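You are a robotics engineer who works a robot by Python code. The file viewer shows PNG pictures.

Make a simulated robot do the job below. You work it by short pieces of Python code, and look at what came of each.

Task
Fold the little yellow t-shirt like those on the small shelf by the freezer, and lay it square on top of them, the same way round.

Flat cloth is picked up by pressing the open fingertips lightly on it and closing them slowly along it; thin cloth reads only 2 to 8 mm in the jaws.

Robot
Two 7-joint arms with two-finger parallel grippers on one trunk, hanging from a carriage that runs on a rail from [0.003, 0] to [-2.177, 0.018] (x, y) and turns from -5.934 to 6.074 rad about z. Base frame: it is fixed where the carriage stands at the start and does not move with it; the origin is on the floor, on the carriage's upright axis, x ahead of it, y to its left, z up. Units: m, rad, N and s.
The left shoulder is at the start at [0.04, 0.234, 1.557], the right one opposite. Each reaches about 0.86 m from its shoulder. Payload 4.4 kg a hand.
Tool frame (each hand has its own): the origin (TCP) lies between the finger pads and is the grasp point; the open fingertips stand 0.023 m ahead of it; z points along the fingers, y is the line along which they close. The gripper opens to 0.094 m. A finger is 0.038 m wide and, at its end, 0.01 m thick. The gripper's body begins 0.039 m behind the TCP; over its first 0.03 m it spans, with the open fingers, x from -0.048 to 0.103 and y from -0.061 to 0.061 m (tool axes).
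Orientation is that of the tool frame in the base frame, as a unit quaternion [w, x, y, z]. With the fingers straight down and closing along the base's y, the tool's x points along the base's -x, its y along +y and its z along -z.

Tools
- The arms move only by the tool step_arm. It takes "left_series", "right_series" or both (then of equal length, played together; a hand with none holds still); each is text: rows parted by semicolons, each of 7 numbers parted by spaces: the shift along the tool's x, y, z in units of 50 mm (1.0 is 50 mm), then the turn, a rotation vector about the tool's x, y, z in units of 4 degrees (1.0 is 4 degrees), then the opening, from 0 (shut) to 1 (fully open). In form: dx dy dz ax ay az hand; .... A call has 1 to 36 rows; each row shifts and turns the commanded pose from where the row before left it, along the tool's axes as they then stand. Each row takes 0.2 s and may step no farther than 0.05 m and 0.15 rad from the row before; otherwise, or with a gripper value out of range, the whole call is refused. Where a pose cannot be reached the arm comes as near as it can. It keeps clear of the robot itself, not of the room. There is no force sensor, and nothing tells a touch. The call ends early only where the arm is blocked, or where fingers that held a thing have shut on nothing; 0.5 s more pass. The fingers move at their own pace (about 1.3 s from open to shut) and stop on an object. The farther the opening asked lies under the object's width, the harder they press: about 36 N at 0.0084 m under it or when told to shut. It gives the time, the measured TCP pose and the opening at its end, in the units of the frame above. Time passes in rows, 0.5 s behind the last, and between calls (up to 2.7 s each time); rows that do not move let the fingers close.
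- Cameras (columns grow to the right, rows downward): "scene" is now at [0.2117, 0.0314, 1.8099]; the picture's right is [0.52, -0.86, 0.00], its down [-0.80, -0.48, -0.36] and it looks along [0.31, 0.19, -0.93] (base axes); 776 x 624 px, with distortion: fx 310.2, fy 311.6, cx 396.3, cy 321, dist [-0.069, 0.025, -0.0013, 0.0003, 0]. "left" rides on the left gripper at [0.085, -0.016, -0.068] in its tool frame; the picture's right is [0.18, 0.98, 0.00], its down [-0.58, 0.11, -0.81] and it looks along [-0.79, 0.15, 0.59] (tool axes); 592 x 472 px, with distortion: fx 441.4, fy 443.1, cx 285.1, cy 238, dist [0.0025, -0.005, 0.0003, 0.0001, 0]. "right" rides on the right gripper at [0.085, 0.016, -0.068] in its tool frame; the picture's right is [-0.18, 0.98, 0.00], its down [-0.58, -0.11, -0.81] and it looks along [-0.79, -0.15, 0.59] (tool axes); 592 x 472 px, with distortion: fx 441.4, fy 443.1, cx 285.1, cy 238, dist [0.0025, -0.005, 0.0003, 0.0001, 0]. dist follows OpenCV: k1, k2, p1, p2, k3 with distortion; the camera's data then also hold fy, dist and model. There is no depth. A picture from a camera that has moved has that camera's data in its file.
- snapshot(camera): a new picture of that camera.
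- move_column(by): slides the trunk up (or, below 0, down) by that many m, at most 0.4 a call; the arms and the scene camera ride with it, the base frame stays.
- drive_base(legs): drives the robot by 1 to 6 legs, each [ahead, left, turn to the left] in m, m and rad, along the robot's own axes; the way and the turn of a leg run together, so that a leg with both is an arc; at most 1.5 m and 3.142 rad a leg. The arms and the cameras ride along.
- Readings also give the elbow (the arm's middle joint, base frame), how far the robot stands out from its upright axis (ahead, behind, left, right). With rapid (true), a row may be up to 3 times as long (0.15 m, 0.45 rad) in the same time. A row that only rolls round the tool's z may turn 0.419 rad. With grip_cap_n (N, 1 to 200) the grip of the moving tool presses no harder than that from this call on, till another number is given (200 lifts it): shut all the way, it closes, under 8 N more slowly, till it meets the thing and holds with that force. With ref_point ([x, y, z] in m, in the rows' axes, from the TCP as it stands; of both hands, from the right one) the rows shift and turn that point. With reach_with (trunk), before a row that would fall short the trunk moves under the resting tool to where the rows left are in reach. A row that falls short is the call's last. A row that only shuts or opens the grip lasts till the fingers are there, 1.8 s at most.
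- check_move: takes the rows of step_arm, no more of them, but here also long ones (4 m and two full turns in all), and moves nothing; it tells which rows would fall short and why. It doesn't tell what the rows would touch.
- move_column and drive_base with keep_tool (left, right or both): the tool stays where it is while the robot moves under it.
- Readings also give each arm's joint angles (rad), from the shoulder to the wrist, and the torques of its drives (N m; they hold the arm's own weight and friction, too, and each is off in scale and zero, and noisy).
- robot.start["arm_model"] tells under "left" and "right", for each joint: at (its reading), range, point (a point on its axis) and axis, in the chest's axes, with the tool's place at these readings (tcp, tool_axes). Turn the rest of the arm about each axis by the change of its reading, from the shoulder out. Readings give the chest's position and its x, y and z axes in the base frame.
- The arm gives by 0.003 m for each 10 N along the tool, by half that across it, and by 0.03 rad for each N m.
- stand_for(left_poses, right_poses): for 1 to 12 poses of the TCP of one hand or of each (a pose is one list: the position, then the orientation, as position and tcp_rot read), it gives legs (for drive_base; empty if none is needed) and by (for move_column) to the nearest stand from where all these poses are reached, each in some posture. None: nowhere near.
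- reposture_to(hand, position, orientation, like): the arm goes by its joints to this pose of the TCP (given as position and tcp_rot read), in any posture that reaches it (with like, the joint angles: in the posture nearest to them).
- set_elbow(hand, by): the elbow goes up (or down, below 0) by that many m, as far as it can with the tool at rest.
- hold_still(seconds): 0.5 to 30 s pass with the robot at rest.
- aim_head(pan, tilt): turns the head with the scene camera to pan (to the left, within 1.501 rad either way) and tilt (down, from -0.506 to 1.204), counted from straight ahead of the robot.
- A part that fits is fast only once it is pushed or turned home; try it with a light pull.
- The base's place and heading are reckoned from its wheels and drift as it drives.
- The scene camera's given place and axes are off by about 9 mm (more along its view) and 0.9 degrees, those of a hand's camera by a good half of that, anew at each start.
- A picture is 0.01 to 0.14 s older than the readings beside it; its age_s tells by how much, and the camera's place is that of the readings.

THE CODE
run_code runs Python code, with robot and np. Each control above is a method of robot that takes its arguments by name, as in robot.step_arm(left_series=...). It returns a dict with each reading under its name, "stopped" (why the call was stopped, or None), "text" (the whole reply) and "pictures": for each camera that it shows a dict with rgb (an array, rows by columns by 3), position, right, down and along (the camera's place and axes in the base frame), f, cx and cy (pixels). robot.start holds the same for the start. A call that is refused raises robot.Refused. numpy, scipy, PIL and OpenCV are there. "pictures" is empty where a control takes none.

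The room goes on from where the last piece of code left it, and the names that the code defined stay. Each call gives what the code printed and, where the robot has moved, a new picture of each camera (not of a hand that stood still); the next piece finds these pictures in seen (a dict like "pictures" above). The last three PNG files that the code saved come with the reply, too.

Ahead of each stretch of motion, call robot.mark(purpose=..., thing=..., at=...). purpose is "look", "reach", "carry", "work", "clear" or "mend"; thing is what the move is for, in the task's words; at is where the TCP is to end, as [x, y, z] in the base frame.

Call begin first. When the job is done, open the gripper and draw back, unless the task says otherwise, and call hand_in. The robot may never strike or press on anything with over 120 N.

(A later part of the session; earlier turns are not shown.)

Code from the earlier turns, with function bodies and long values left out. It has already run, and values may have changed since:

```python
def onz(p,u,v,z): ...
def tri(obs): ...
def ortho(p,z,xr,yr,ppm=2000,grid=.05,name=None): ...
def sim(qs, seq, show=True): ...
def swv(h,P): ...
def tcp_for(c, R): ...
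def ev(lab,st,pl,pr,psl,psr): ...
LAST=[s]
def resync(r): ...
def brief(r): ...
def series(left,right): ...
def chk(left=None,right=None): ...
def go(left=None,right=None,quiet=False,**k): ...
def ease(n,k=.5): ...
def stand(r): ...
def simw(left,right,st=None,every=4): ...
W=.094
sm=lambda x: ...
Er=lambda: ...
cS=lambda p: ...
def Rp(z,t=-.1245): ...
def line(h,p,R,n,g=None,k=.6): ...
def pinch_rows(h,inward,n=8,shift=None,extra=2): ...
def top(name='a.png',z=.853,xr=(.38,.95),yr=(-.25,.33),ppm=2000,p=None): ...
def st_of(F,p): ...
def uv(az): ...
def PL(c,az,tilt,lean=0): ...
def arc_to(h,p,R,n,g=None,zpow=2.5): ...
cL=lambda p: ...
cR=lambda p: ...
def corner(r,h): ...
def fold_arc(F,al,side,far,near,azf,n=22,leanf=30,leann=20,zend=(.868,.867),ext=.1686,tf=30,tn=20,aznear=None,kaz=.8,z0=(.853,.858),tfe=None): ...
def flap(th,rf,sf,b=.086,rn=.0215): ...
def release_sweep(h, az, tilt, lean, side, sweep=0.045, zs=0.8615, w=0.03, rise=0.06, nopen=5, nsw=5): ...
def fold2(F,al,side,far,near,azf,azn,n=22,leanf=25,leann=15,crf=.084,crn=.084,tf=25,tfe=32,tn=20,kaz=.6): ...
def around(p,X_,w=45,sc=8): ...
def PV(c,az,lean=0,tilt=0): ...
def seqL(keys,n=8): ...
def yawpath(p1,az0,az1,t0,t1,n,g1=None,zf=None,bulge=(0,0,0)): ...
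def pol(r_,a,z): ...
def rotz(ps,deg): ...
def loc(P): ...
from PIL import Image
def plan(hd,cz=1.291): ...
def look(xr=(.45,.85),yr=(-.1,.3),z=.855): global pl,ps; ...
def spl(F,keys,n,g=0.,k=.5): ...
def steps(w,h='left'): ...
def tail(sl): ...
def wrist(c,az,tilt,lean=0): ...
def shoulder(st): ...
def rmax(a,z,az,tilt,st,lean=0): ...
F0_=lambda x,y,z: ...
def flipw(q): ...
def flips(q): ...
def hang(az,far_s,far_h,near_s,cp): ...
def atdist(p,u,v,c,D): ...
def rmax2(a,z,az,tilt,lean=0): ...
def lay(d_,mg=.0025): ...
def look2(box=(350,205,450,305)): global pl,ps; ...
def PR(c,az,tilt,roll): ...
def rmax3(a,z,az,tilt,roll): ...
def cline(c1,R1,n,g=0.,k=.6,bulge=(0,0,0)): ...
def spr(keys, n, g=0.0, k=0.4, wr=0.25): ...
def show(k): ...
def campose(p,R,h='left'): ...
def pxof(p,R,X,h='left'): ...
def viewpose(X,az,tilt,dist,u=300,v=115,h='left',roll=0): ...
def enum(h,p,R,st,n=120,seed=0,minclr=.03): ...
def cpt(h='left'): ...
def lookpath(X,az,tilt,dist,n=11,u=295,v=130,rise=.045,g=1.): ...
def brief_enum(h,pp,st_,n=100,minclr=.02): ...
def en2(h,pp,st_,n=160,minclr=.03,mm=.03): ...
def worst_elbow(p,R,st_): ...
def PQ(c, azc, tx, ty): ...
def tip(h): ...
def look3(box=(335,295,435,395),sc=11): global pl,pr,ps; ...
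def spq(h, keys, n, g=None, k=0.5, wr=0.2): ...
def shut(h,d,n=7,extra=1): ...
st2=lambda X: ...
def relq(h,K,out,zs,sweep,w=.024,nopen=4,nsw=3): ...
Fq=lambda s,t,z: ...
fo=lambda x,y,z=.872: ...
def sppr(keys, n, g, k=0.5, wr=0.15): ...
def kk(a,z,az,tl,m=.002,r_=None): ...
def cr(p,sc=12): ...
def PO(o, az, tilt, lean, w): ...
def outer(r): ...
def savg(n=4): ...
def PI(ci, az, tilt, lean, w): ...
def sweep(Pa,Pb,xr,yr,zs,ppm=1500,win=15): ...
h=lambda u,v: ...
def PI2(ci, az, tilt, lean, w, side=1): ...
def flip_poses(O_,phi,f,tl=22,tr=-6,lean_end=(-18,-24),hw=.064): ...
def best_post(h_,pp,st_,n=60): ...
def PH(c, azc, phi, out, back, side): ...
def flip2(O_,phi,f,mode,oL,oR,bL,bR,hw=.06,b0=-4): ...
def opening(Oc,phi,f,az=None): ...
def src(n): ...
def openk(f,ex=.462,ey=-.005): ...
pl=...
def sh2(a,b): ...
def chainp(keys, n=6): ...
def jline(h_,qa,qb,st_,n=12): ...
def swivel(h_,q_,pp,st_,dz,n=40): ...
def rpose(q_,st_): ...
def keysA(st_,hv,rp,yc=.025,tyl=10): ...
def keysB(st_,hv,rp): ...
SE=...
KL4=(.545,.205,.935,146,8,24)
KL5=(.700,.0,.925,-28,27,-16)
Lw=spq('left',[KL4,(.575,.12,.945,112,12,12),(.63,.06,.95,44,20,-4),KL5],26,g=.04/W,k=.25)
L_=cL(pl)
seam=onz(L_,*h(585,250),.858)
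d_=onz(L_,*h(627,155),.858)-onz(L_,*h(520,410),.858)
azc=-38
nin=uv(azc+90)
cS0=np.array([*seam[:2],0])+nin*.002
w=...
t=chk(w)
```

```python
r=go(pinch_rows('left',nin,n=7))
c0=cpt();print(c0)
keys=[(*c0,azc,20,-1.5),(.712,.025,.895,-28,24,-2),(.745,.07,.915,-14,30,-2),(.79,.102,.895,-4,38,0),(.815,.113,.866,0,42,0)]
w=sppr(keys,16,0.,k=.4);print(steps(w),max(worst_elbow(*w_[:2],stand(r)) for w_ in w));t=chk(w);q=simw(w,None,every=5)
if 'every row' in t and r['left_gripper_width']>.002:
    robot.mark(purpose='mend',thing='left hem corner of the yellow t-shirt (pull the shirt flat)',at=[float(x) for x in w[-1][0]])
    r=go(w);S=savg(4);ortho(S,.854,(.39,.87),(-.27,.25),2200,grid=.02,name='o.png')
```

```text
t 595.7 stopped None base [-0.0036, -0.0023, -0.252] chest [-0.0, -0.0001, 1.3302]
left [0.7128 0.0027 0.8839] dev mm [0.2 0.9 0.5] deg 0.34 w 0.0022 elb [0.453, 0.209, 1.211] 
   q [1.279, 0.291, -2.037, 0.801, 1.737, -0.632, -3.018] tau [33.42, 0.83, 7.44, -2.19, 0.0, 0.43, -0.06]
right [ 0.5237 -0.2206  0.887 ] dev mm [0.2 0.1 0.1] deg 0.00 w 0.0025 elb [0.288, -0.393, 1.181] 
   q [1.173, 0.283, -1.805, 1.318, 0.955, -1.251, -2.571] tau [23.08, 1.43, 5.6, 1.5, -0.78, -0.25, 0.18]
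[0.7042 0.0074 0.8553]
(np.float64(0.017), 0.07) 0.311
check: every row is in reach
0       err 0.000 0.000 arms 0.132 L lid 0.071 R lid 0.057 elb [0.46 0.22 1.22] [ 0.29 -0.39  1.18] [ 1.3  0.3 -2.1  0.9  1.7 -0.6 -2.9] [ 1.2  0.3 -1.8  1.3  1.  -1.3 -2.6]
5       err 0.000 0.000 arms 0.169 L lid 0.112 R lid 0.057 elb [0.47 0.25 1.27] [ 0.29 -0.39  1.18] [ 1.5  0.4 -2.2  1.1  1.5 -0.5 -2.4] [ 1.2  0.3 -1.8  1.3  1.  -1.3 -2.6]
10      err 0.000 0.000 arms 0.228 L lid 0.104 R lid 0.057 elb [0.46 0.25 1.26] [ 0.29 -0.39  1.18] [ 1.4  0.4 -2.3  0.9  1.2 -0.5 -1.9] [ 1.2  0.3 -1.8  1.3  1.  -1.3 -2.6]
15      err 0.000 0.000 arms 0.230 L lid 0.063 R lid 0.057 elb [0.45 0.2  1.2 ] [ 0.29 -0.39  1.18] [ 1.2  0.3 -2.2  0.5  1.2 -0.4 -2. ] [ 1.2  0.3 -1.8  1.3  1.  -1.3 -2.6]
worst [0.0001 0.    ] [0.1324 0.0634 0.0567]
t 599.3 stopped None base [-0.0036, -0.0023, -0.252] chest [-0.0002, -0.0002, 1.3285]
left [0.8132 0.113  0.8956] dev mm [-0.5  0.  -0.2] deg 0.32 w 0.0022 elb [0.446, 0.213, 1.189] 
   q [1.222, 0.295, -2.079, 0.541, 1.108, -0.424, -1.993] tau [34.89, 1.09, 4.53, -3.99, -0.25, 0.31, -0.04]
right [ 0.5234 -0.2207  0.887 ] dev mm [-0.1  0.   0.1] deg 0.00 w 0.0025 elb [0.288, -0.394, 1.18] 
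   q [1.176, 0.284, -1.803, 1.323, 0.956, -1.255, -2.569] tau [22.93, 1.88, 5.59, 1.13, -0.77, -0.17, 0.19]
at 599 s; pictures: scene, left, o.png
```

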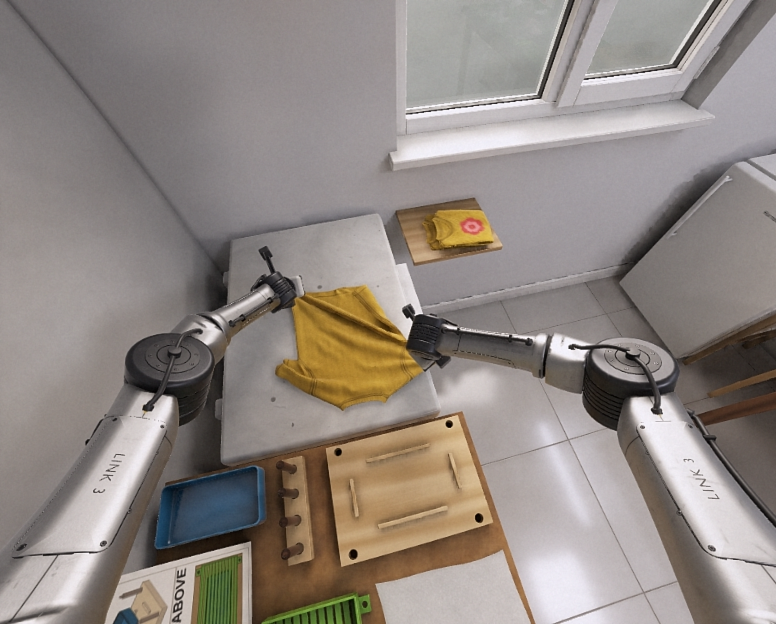

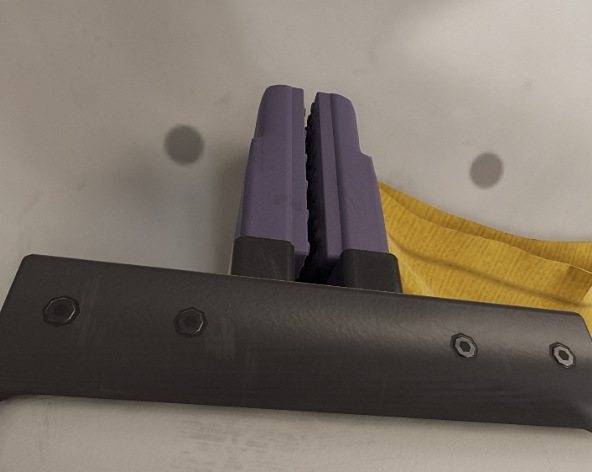

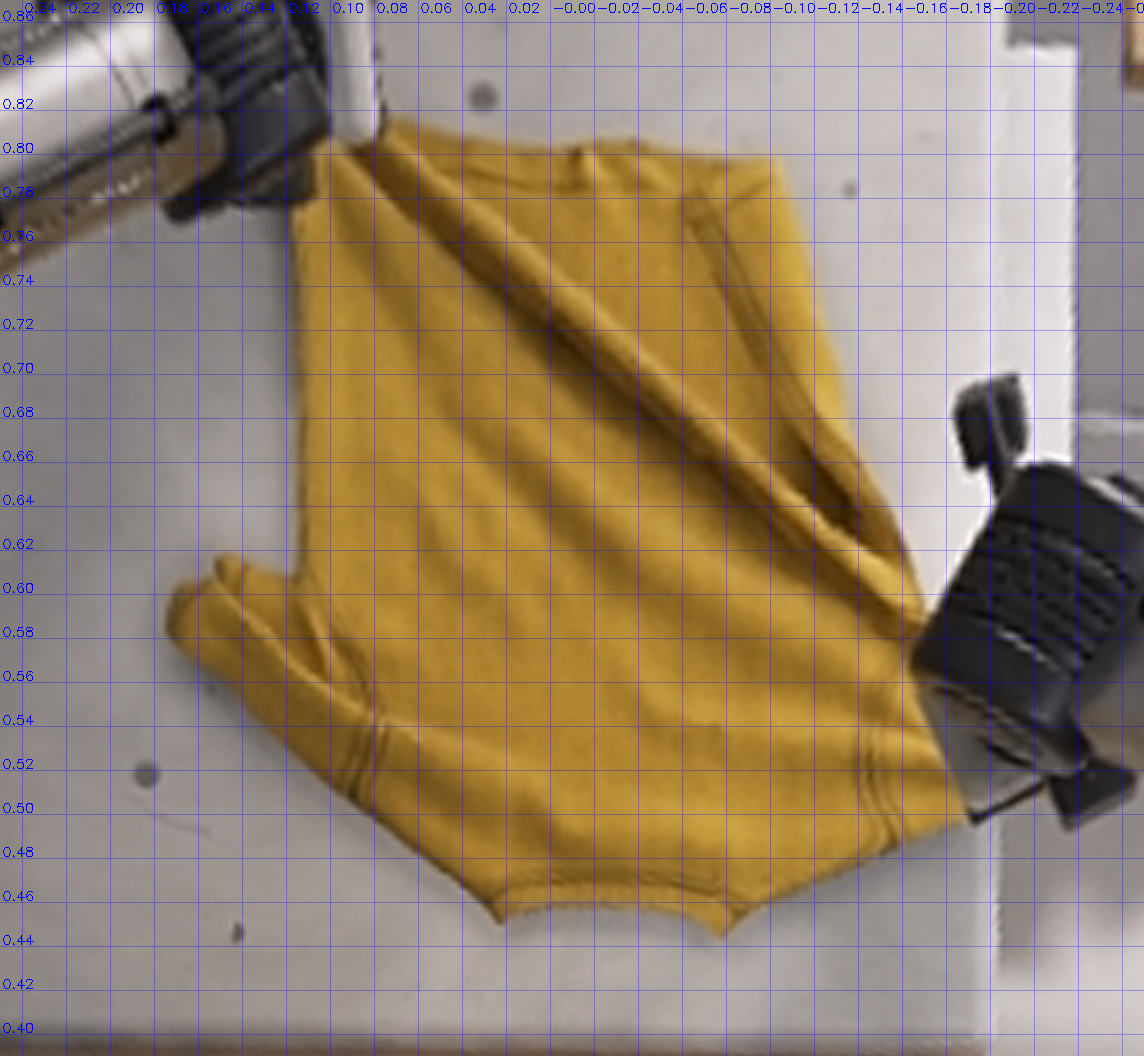

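```python
c=np.array([.815,.113,.856]);w=[(*PL(c+[0,0,.004],0,42,0),0.),(*PL(c,0,42,0),0.)]
for i in range(1,5): w.append((*PL(c+[0,.014*np.clip((i-1)/3,0,1),0],0,42,0),min(1,i/3.2)*.028/W))
w+=[(*PL(c+[0,.022,0],0,42,0),.028/W),(*PL(c+[0,.027,.006],0,42,0),.03/W)]
keys=[(.815,.14,.862,0,42,0),(.813,.135,.895,0,42,-2),(.79,.05,.925,3,42,-8),(.762,-.045,.915,6,42,-10)]
w2=sppr(keys,13,.038/W,k=.4)
Rw=line('right',*PQ((.530,-.225,.866),8,10,-10),len(w)+len(w2))
w+=w2;print(steps(w));t=chk(w,Rw);q=simw(w,Rw,every=5)
st1=(-34,1.28)
seq=[('',(h_,1.33),w[-1][:2],Rw[-1][:2]) for h_ in np.linspace(-14,-34,8)]+[('st',st1,w[-1][:2],Rw[-1][:2])]
q1,o=sim(q,seq)
def rfold(f):
    th=np.pi*f
    cR_=np.array([.548+.008*f,-.03-(.085+.125*np.cos(th)),.864+.006*f+.105*np.sin(th)])
    cL_=np.array([.815,-.037-(.085+.052*np.cos(th)),.857+.008*f+.048*np.sin(th)])
    return PL(cL_,-8,42,-14+20*f),PQ(cR_,15-50*f,14+14*np.sin(th*.5),-10+38*f)
seq=chainp([('',st1,w[-1][:2],Rw[-1][:2]),('pin',st1,PL((.765,-.066,.856),8,32,0),Rw[-1][:2]),('out',st1,*rfold(0))],6)
seq+=[('f%.2f'%f if i%3==2 else '',st1,*rfold(f)) for i,f in enumerate(np.linspace(0,1,13)[1:])]
q2,o=sim(q1,seq);print(o[:,:2].max(0),o[:,2:].min(0))
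```

```text
(np.float64(0.0245), 0.029)
check: every row is in reach
0       err 0.000 0.000 arms 0.228 L lid 0.057 R lid 0.057 elb [0.44 0.21 1.18] [ 0.29 -0.39  1.18] [ 1.2  0.3 -2.1  0.5  1.1 -0.4 -2. ] [ 1.2  0.3 -1.8  1.3  1.  -1.3 -2.6]
5       err 0.000 0.000 arms 0.246 L lid 0.053 R lid 0.058 elb [0.44 0.21 1.18] [ 0.29 -0.4   1.18] [ 1.2  0.3 -2.1  0.5  1.2 -0.4 -2.1] [ 1.2  0.3 -1.8  1.3  1.  -1.3 -2.5]
10      err 0.000 0.000 arms 0.273 L lid 0.096 R lid 0.060 elb [0.46 0.26 1.23] [ 0.28 -0.4   1.18] [ 1.3  0.4 -2.1  0.8  1.  -0.5 -1.9] [ 1.2  0.3 -1.8  1.3  1.  -1.2 -2.4]
15      err 0.000 0.000 arms 0.191 L lid 0.116 R lid 0.062 elb [0.46 0.23 1.24] [ 0.28 -0.4   1.17] [ 1.4  0.4 -2.   0.9  0.8 -0.6 -1.6] [ 1.1  0.3 -1.7  1.3  1.  -1.2 -2.4]
20      err 0.000 0.000 arms 0.114 L lid 0.105 R lid 0.063 elb [0.46 0.18 1.22] [ 0.28 -0.4   1.17] [ 1.3  0.2 -2.   0.9  0.8 -0.7 -1.4] [ 1.1  0.3 -1.7  1.3  1.  -1.2 -2.3]
worst [0.0002 0.    ] [0.1142 0.0533 0.0573]
st      err 0.000 0.000 arms 0.117 L lid 0.105 R lid 0.063 elb [0.53 0.22 1.23] [ 0.23 -0.35  1.14] [ 1.5  0.8 -2.   1.4  0.6 -0.9 -1.2] [ 1.2 -0.1 -1.7  1.   1.  -1.3 -2.6]
pin     err 0.000 0.000 arms 0.079 L lid 0.059 R lid 0.063 elb [0.53 0.15 1.2 ] [ 0.23 -0.35  1.14] [ 1.4  0.6 -2.1  1.1  1.  -0.9 -1.5] [ 1.2 -0.1 -1.7  1.   1.  -1.3 -2.6]
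out     err 0.000 0.000 arms 0.049 L lid 0.044 R lid 0.058 elb [0.51 0.08 1.16] [ 0.23 -0.35  1.14] [ 1.3  0.4 -2.   0.7  1.  -0.5 -1.7] [ 1.2 -0.1 -1.7  1.   1.  -1.2 -2.7]
f0.25   err 0.000 0.000 arms 0.061 L lid 0.084 R lid 0.140 elb [0.52 0.1  1.2 ] [ 0.22 -0.38  1.16] [ 1.4  0.5 -2.   0.9  1.  -0.6 -1.6] [ 1.2 -0.  -1.6  1.2  1.  -1.2 -2.5]
f0.50   err 0.000 0.000 arms 0.055 L lid 0.104 R lid 0.162 elb [0.53 0.13 1.22] [ 0.23 -0.35  1.15] [ 1.4  0.5 -2.1  1.   0.9 -0.7 -1.6] [ 1.2 -0.1 -1.5  1.3  1.  -1.2 -2.1]
f0.75   err 0.000 0.000 arms 0.041 L lid 0.094 R lid 0.120 elb [0.53 0.15 1.22] [ 0.23 -0.3   1.11] [ 1.4  0.6 -2.1  1.   0.9 -0.7 -1.6] [ 1.1 -0.2 -1.5  1.2  0.9 -1.  -1.9]
f1.00   err 0.000 0.000 arms 0.056 L lid 0.058 R lid 0.035 elb [0.53 0.13 1.2 ] [ 0.21 -0.26  1.06] [ 1.4  0.6 -2.1  1.   0.8 -0.7 -1.7] [ 0.9 -0.3 -1.4  1.   0.9 -0.8 -1.9]
[0.0002 0.0001] [0.0409 0.0437 0.035 ]
at 599 s; pictures: scene
```

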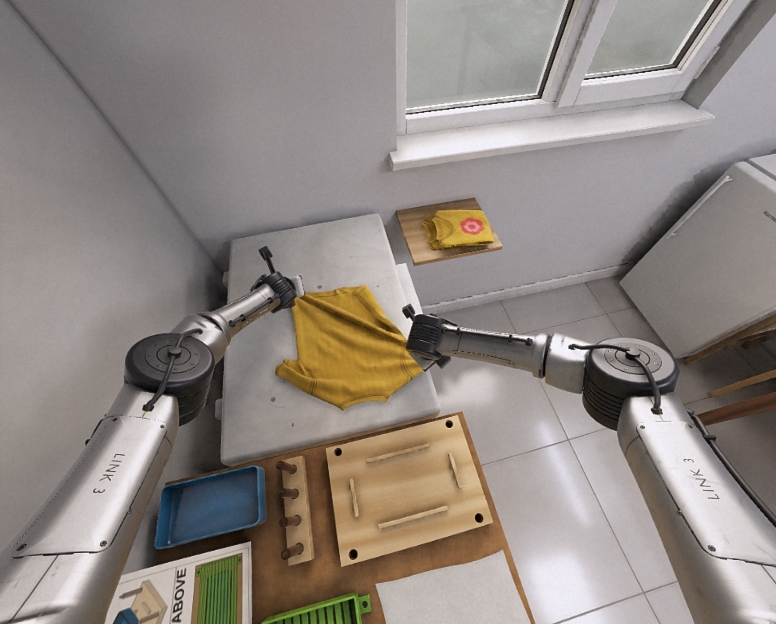

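```python
robot.mark(purpose='mend',thing='right hem corner of the yellow t-shirt',at=[.765,-.066,.885])
r=go(w,Rw)
if not r['stopped']:
    r=robot.drive_base(legs=[[0,0,float(np.radians(-14.5))]],keep_tool='both');LAST[0]=r
    if not r['stopped']:
        r=robot.move_column(by=float(1.27-r['chest position'][2]),keep_tool='both');LAST[0]=r
    brief(r);resync(r)
    pl=robot.snapshot(camera='left')['pictures']['left'];Image.fromarray(pl['rgb']).resize((1184,944)).save('l.png')
    S=savg(4);ortho(S,.854,(.39,.87),(-.27,.25),2200,grid=.02,name='o.png')
```

```text
t 604.1 stopped None base [-0.0036, -0.0023, -0.25] chest [0.0001, 0.0001, 1.3288]
left [ 0.7607 -0.0398  0.9441] dev mm [ 0.5  0.2 -0.3] deg 0.07 w 0.0378 elb [0.455, 0.1759, 1.223] 
   q [1.318, 0.208, -2.004, 0.86, 0.798, -0.707, -1.435] tau [34.58, -0.04, 8.17, -1.86, -0.27, 0.03, 0.05]
right [ 0.5264 -0.2205  0.8884] dev mm [0.4 0.5 0.1] deg 0.33 w 0.0025 elb [0.28, -0.401, 1.171] 
   q [1.136, 0.309, -1.721, 1.321, 0.958, -1.241, -2.34] tau [23.43, 1.44, 5.7, 1.92, -0.66, -0.23, 0.26]
t 608.4 stopped None base [-0.0004, -0.0029, -0.507] chest [0.0001, -0.0001, 1.2719]
left [ 0.7606 -0.0412  0.945 ] dev mm [ 0.4 -1.2  0.6] deg 0.31 w 0.0378 elb [0.519, 0.221, 1.224] 
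   q [1.459, 0.67, -2.011, 1.353, 0.7, -0.902, -1.248] tau [29.87, 0.39, 10.54, -1.15, -0.45, 0.01, 0.0]
right [ 0.5262 -0.2227  0.8882] dev mm [ 0.2 -1.7 -0.1] deg 0.29 w 0.0025 elb [0.238, -0.372, 1.133] 
   q [1.201, 0.017, -1.679, 1.161, 1.012, -1.312, -2.519] tau [23.2, -1.1, 5.55, 1.36, -0.77, 0.0, 0.3]
at 608 s; pictures: scene, right, left, l.png, o.png
```

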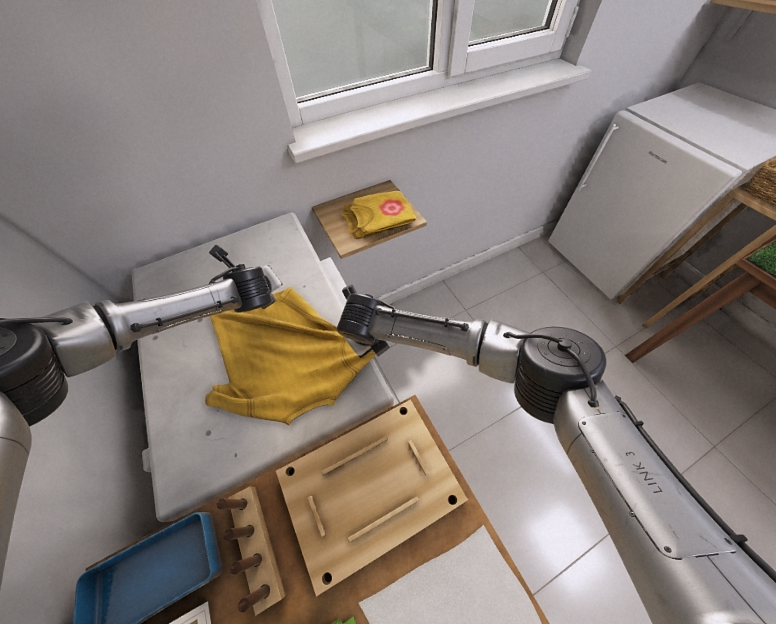

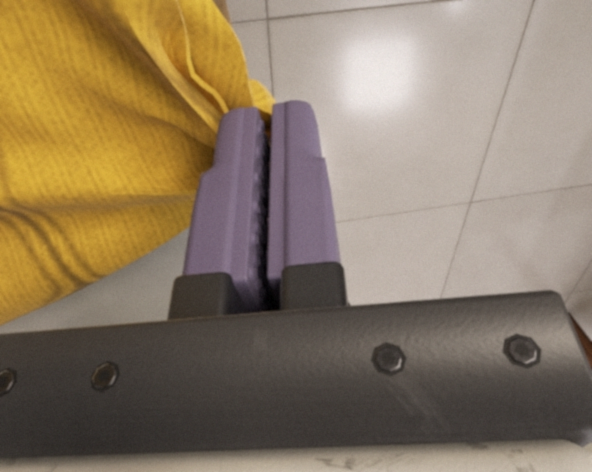

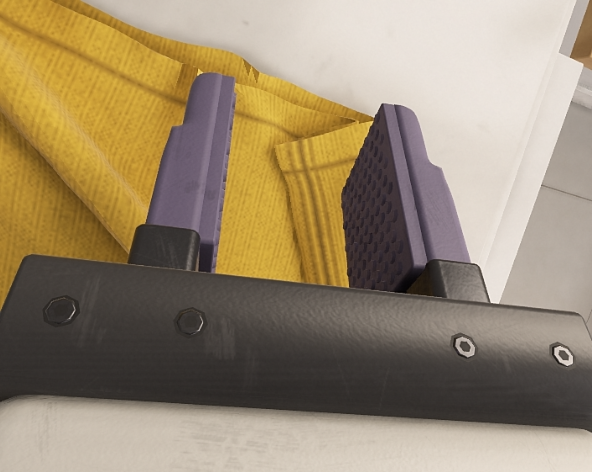

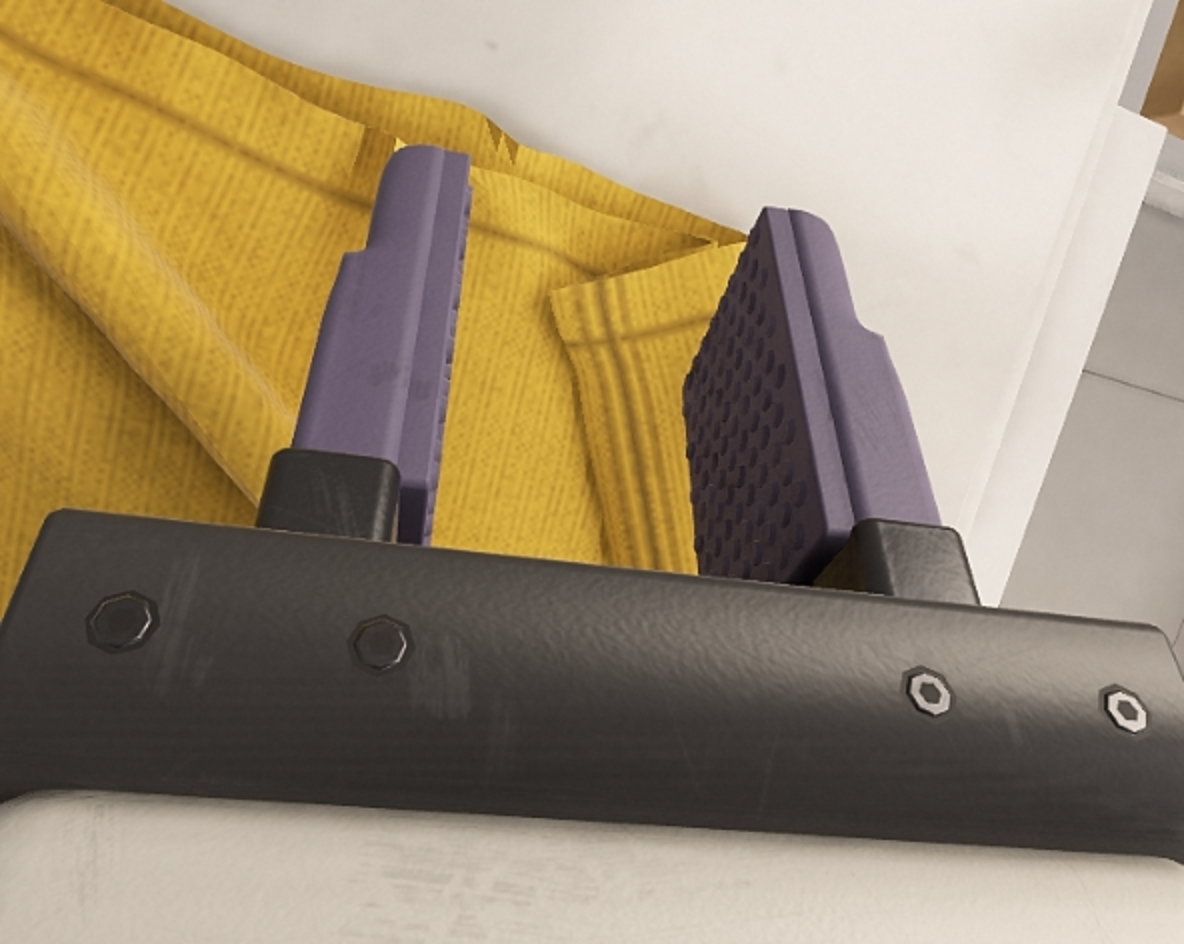

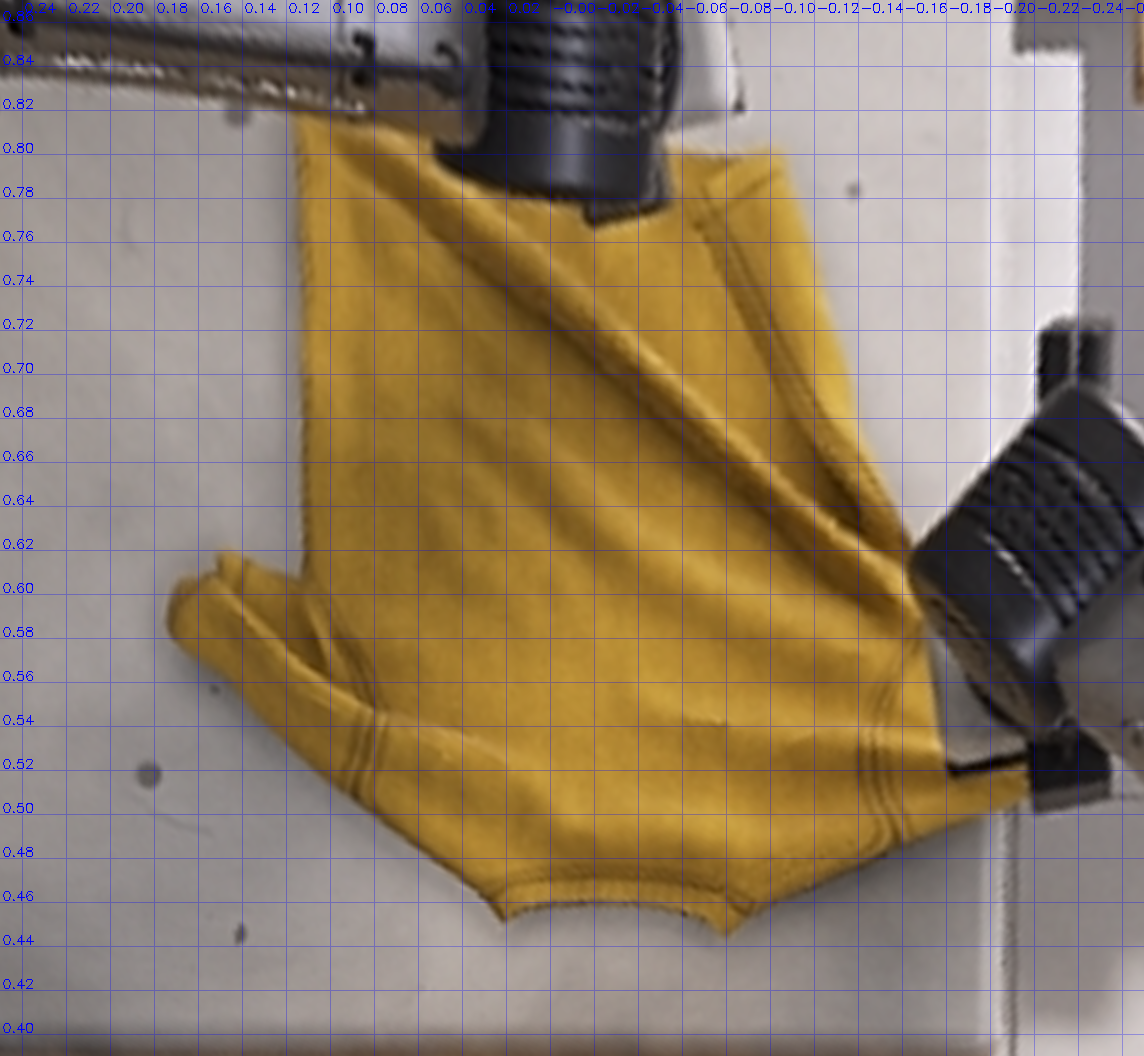

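```python
L_=cL(pl)
for u in((552,290),(577,385),(608,560)): print(u,[onz(L_,*h(*u),z).round(4).tolist() for z in(.855,.86,.865)])
seam=onz(L_,*h(572,362),.858);d_=onz(L_,*h(552,290),.858)-onz(L_,*h(608,560),.858);print(seam,np.degrees(np.arctan2(d_[1],d_[0])))
azc=18;nin=uv(azc-90);cS0=np.array([*seam[:2],0])+nin*.002
w=line('left',*PL(cS0+[0,0,.875],azc,26,1.5),5,g=.038/W)+[(*PL(cS0+[0,0,z],azc,26,1.5),.038/W) for z in(.865,.858,.8553)]
print(steps(w));t=chk(w);q=simw(w,None,every=7)
if 'every row' in t:
    r=go(w)
    s=robot.snapshot(camera='left'); Image.fromarray(s['pictures']['left']['rgb']).resize((1184,944)).save('l0.png')
```

```text
(552, 290) [[0.7778, -0.0575, 0.855], [0.7777, -0.0561, 0.86], [0.7775, -0.0548, 0.865]]
(577, 385) [[0.7582, -0.0688, 0.855], [0.7586, -0.0672, 0.86], [0.7589, -0.0655, 0.865]]
(608, 560) [[0.7176, -0.088, 0.855], [0.719, -0.0858, 0.86], [0.7204, -0.0837, 0.865]]
[ 0.7633 -0.0653  0.858 ] 26.85201913654909
(np.float64(0.013), 0.103)
check: every row is in reach
0       err 0.000 0.000 arms 0.115 L lid 0.103 R lid 0.063 elb [0.52 0.21 1.22] [ 0.24 -0.37  1.13] [ 1.5  0.6 -2.   1.3  0.8 -0.9 -1.3] [ 1.2  0.  -1.7  1.2  1.  -1.3 -2.5]
7       err 0.000 0.000 arms 0.076 L lid 0.060 R lid 0.063 elb [0.51 0.12 1.18] [ 0.24 -0.37  1.13] [ 1.3  0.4 -2.   0.8  1.2 -1.  -1.6] [ 1.2  0.  -1.7  1.2  1.  -1.3 -2.5]
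worst [0.0002 0.    ] [0.0762 0.0603 0.0627]
t 610.3 stopped None base [-0.0004, -0.0029, -0.507] chest [-0.0, -0.0, 1.2719]
left [ 0.7706 -0.0655  0.8841] dev mm [-0.2  0.3 -0.2] deg 0.14 w 0.0375 elb [0.507, 0.125, 1.177] 
   q [1.332, 0.403, -1.934, 0.831, 1.197, -1.021, -1.635] tau [34.04, 1.06, 7.34, -1.46, -0.3, 0.11, 0.0]
right [ 0.5261 -0.2226  0.8878] dev mm [-0.1  0.1 -0.4] deg 0.00 w 0.0025 elb [0.238, -0.372, 1.133] 
   q [1.201, 0.017, -1.679, 1.159, 1.012, -1.312, -2.519] tau [23.4, -0.79, 5.53, 1.37, -0.75, -0.14, 0.26]
at 610 s; pictures: scene, left, l0.png
```

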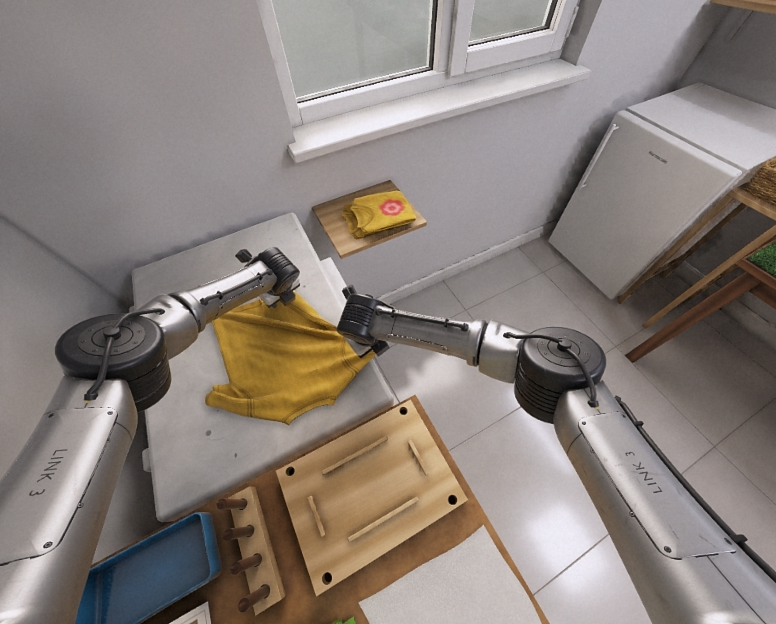

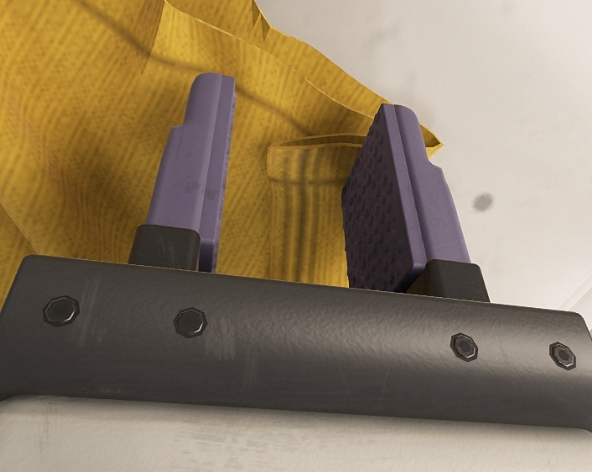

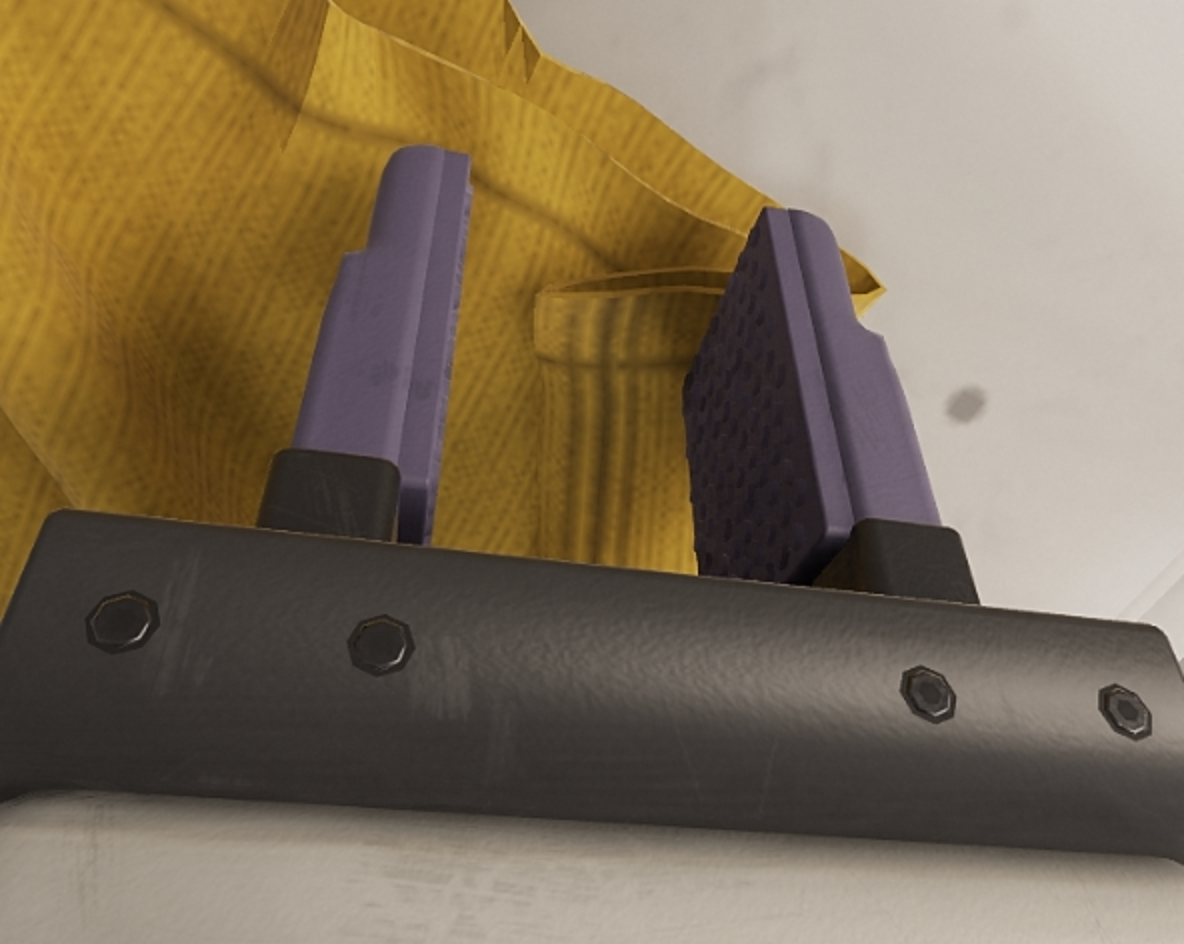

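```python
r=go(pinch_rows('left',nin,n=7))
c0=cpt();print(c0)
keys=[(*c0,azc,26,1.5),(.768,-.095,.888,12,31,-2),(.792,-.135,.893,2,38,-8),(.818,-.168,.864,-8,42,-12)]
w=sppr(keys,14,0.,k=.4);KR4=(.543,-.237,.864,15,12,-12);Rw=line('right',*PQ(KR4[:3],*KR4[3:]),14)
print(steps(w));t=chk(w,Rw);q=simw(w,Rw,every=6)
if 'every row' in t and r['left_gripper_width']>.002:
    robot.mark(purpose='mend',thing='right hem corner of the yellow t-shirt (pull the shirt flat)',at=[float(x) for x in w[-1][0]])
    r=go(w,Rw);S=savg(4);ortho(S,.854,(.39,.87),(-.27,.25),2200,grid=.02,name='o.png')
```

```text
t 612.5 stopped None base [-0.0004, -0.0029, -0.507] chest [-0.0, -0.0001, 1.2719]
left [ 0.7755 -0.0822  0.8844] dev mm [-0.4 -0.7  0.1] deg 0.23 w 0.0036 elb [0.501, 0.102, 1.17] 
   q [1.316, 0.342, -1.911, 0.726, 1.22, -1.019, -1.688] tau [34.04, 0.75, 6.4, -1.7, -0.29, 0.1, 0.02]
right [ 0.5261 -0.2228  0.8877] dev mm [-0.1 -0.1 -0.5] deg 0.00 w 0.0025 elb [0.238, -0.372, 1.133] 
   q [1.201, 0.017, -1.679, 1.159, 1.012, -1.312, -2.519] tau [23.49, -0.54, 5.67, 1.49, -0.69, -0.1, 0.26]
[ 0.769  -0.0829  0.8553]
(np.float64(0.0127), 0.06)
check: every row is in reach
0       err 0.000 0.000 arms 0.068 L lid 0.069 R lid 0.062 elb [0.5  0.11 1.18] [ 0.24 -0.37  1.13] [ 1.3  0.4 -1.9  0.8  1.2 -1.  -1.7] [ 1.2  0.  -1.7  1.2  1.  -1.3 -2.5]
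6       err 0.000 0.000 arms 0.059 L lid 0.089 R lid 0.060 elb [0.51 0.12 1.2 ] [ 0.24 -0.37  1.14] [ 1.4  0.4 -2.   0.9  1.  -0.8 -1.6] [ 1.2  0.  -1.7  1.1  1.  -1.3 -2.6]
12      err 0.000 0.000 arms 0.047 L lid 0.059 R lid 0.058 elb [0.49 0.08 1.16] [ 0.24 -0.37  1.14] [ 1.3  0.3 -1.9  0.6  1.1 -0.5 -1.8] [ 1.2  0.  -1.7  1.1  1.  -1.3 -2.6]
13      err 0.000 0.000 arms 0.046 L lid 0.053 R lid 0.058 elb [0.48 0.06 1.15] [ 0.24 -0.37  1.14] [ 1.3  0.2 -1.9  0.5  1.1 -0.5 -2. ] [ 1.2  0.  -1.7  1.1  1.  -1.3 -2.6]
worst [0.0001 0.    ] [0.0459 0.0525 0.0575]
t 615.8 stopped None base [-0.0004, -0.0029, -0.507] chest [-0.0001, 0.0, 1.2696]
left [ 0.8166 -0.1623  0.8924] dev mm [-1.  -0.6 -0.8] deg 0.32 w 0.0031 elb [0.483, 0.065, 1.148] 
   q [1.265, 0.23, -1.909, 0.513, 1.124, -0.489, -1.916] tau [36.47, 0.57, 5.0, -2.22, -0.28, 0.49, -0.04]
right [ 0.5377 -0.2317  0.8861] dev mm [-0.6  0.6  0.1] deg 0.29 w 0.0025 elb [0.242, -0.369, 1.136] 
   q [1.216, 0.005, -1.703, 1.121, 0.998, -1.279, -2.648] tau [23.6, -0.32, 5.52, 1.52, -0.75, -0.06, 0.25]
at 616 s; pictures: scene, right, left, o.png
```

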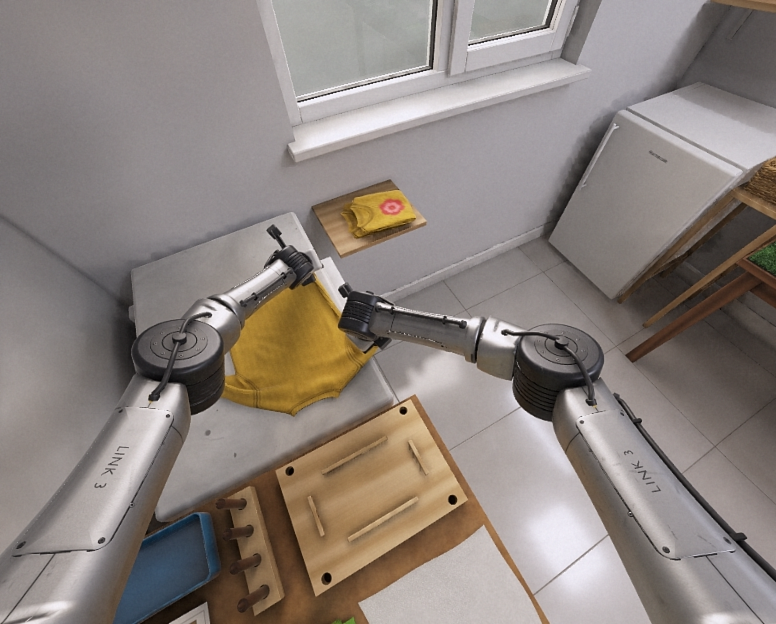

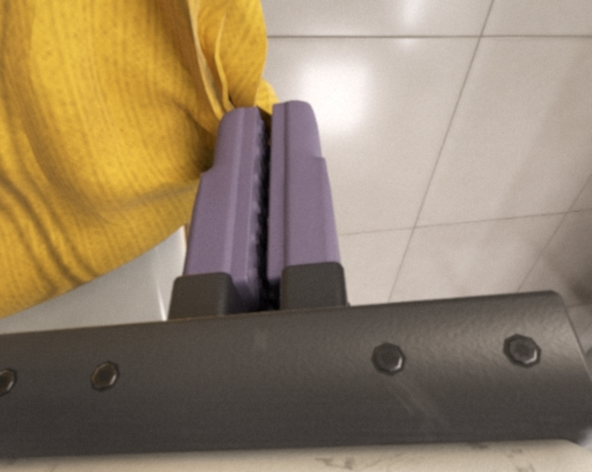

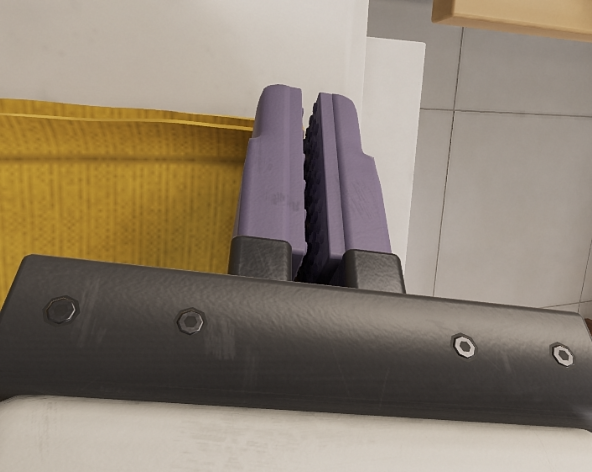

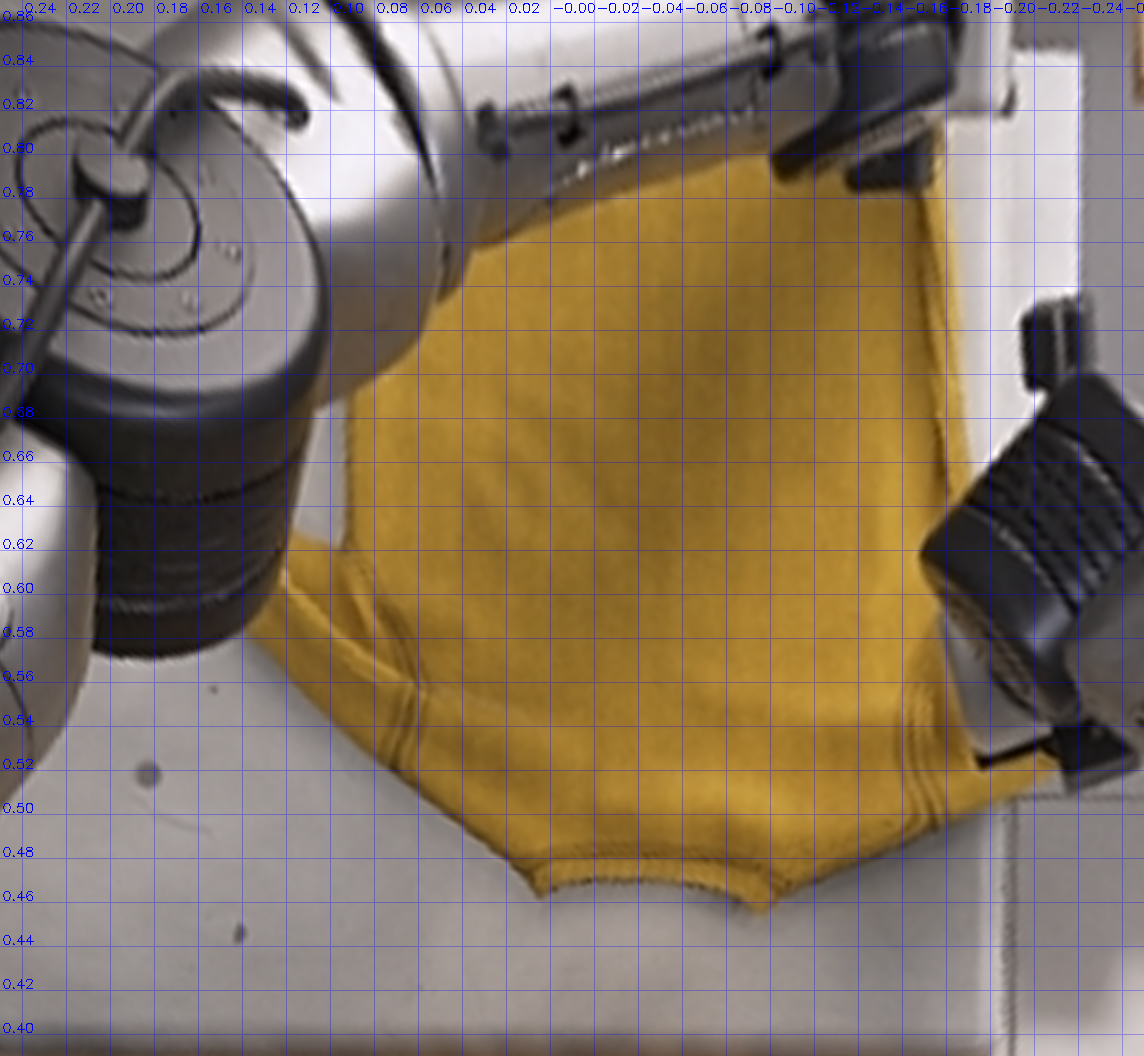

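```python
YC=-.047
def tipPL(c,az,tilt,lean):
    R=PL([0,0,0],az,tilt,lean)[1];return np.array(c)-R[:,2]*.023,R
Lw=[];Rw=[]
for f in ease(22,.5):
    th=np.pi*f
    Lg=.192;te=-.002;b=(Lg+te)/2-.006*np.sin(th);rad=Lg-b
    cR_=np.array([.543+.010*f,YC-(b+rad*np.cos(th))+.002*(1-f),.864+.008*f+.90*rad*np.sin(th)])
    Rw.append((*tipPL(cR_,15-47*(1-np.cos(th))/2,8.5+8*f+6*np.sin(th),-14.7+22*np.sin(th)+8*f),0.))
    Lg=.121;te=.049;b=(Lg+te)/2-.004*np.sin(th);rad=Lg-b
    cL_=np.array([.818,YC-(b+rad*np.cos(th)),.864+.001*f+.85*rad*np.sin(th)])
    Lw.append((*PL(cL_,-8+8*f,42-4*f,-12-4*f),0.))
print(steps(Lw),steps(Rw,'right'));t=chk(Lw,Rw);q=simw(Lw,Rw,every=4)
```

```text
(np.float64(0.0075), 0.009) (np.float64(0.0192), 0.079)
check: right hand would fall short: row 21, 22 (row 21: joint 2 at its end (1 is at the shoulder); short by 0.005 m and 0.017 rad; the last pose is in reach with the trunk moved by -0.3 m; with reach_with the robot looks for a place from which the rows are in reach)
0       err 0.000 0.000 arms 0.047 L lid 0.055 R lid 0.066 elb [0.49 0.07 1.15] [ 0.24 -0.38  1.14] [ 1.3  0.2 -1.9  0.5  1.1 -0.5 -1.9] [ 1.2  0.  -1.7  1.1  1.  -1.3 -2.7]
4       err 0.000 0.000 arms 0.059 L lid 0.069 R lid 0.115 elb [0.49 0.08 1.16] [ 0.23 -0.4   1.15] [ 1.3  0.3 -1.9  0.6  1.1 -0.5 -1.9] [ 1.2  0.1 -1.6  1.2  1.1 -1.2 -2.7]
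8       err 0.000 0.000 arms 0.072 L lid 0.084 R lid 0.149 elb [0.51 0.11 1.18] [ 0.23 -0.4   1.15] [ 1.4  0.4 -1.9  0.8  1.1 -0.6 -1.8] [ 1.2  0.1 -1.5  1.3  1.1 -1.2 -2.4]
12      err 0.000 0.000 arms 0.068 L lid 0.084 R lid 0.149 elb [0.51 0.14 1.19] [ 0.25 -0.34  1.14] [ 1.4  0.5 -1.9  0.9  1.  -0.6 -1.7] [ 1.2 -0.1 -1.5  1.3  0.9 -1.3 -1.9]
16      err 0.000 0.000 arms 0.049 L lid 0.069 R lid 0.117 elb [0.51 0.15 1.18] [ 0.27 -0.27  1.13] [ 1.3  0.5 -1.9  0.9  1.  -0.6 -1.7] [ 1.2 -0.3 -1.6  1.1  0.9 -1.4 -1.7]
20      err 0.000 0.013 arms 0.033 L lid 0.055 R lid 0.079 elb [0.51 0.15 1.17] [ 0.26 -0.22  1.1 ] [ 1.3  0.5 -1.9  0.8  1.  -0.5 -1.7] [ 1.1 -0.4 -1.5  0.9  0.7 -1.5 -1.8]
21      err 0.000 0.022 arms 0.037 L lid 0.052 R lid 0.068 elb [0.51 0.15 1.17] [ 0.26 -0.22  1.1 ] [ 1.3  0.5 -1.9  0.8  1.  -0.5 -1.7] [ 1.  -0.4 -1.5  0.9  0.7 -1.5 -1.8]
worst [0.0001 0.0221] [0.0296 0.0525 0.0664]
at 616 s; pictures: scene
```

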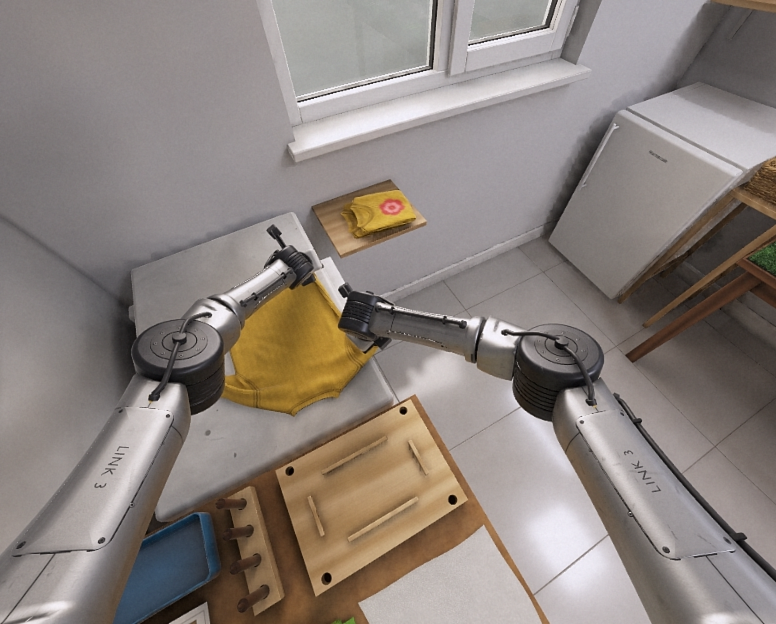

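```python
Lw=[];Rw=[]
for f in ease(22,.5):
    th=np.pi*f
    Lg=.192;te=-.002;b=(Lg+te)/2-.006*np.sin(th);rad=Lg-b
    cR_=np.array([.543+.010*f,YC-(b+rad*np.cos(th))+.002*(1-f),.864+.009*f+.90*rad*np.sin(th)])
    Rw.append((*tipPL(cR_,15-45*(1-np.cos(th))/2,8.5+9*f+4*np.sin(th),-14.7+10*np.sin(th)+32*f),0.))
    Lg=.121;te=.049;b=(Lg+te)/2-.004*np.sin(th);rad=Lg-b
    cL_=np.array([.818,YC-(b+rad*np.cos(th)),.864+.001*f+.85*rad*np.sin(th)])
    Lw.append((*PL(cL_,-8+8*f,42-4*f,-12-4*f),0.))
print(steps(Lw),steps(Rw,'right'));t=chk(Lw,Rw);q=simw(Lw,Rw,every=7)
if 'every row' in t:
    robot.mark(purpose='work',thing='right side and sleeve of the yellow t-shirt (fold in)',at=[float(x) for x in Rw[-1][0]])
    r=go(Lw,Rw);look3((200,265,385,430),6);S=savg(3);ortho(S,.856,(.39,.87),(-.27,.25),2200,grid=.02,name='c.png')
```

```text
(np.float64(0.0075), 0.009) (np.float64(0.0186), 0.082)
check: every row is in reach
0       err 0.000 0.000 arms 0.046 L lid 0.055 R lid 0.066 elb [0.49 0.07 1.15] [ 0.24 -0.37  1.14] [ 1.3  0.2 -1.9  0.5  1.1 -0.5 -1.9] [ 1.2  0.  -1.7  1.1  1.  -1.3 -2.7]
7       err 0.000 0.000 arms 0.064 L lid 0.081 R lid 0.147 elb [0.5  0.11 1.18] [ 0.23 -0.39  1.15] [ 1.3  0.4 -1.9  0.7  1.1 -0.6 -1.8] [ 1.2  0.1 -1.5  1.3  1.1 -1.3 -2.5]
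14      err 0.000 0.000 arms 0.068 L lid 0.078 R lid 0.129 elb [0.51 0.15 1.18] [ 0.25 -0.33  1.12] [ 1.4  0.5 -1.9  0.9  1.  -0.6 -1.7] [ 1.1 -0.1 -1.5  1.3  0.9 -1.2 -1.8]
21      err 0.000 0.000 arms 0.069 L lid 0.052 R lid 0.061 elb [0.51 0.15 1.17] [ 0.24 -0.29  1.09] [ 1.3  0.5 -1.9  0.8  1.  -0.5 -1.7] [ 1.  -0.2 -1.5  1.1  0.8 -1.1 -1.7]
worst [0.0001 0.0002] [0.0462 0.0525 0.0612]
t 620.6 stopped None base [-0.0004, -0.0029, -0.507] chest [-0.0001, -0.0001, 1.2701]
left [ 0.8175 -0.0886  0.8929] dev mm [-1.3 -0.8 -0.8] deg 0.27 w 0.0031 elb [0.508, 0.145, 1.169] 
   q [1.311, 0.457, -1.936, 0.817, 1.023, -0.531, -1.649] tau [34.87, 1.57, 8.11, -1.78, -0.23, 0.39, -0.09]
right [ 0.5427 -0.0469  0.8929] dev mm [-1.   0.3 -1. ] deg 0.36 w 0.0025 elb [0.243, -0.287, 1.086] 
   q [1.035, -0.19, -1.536, 1.145, 0.773, -1.133, -1.66] tau [20.74, -4.35, 5.29, 3.77, -0.83, 0.27, 0.29]
at 621 s; pictures: scene, right, left, l.png, r.png, c.png
```

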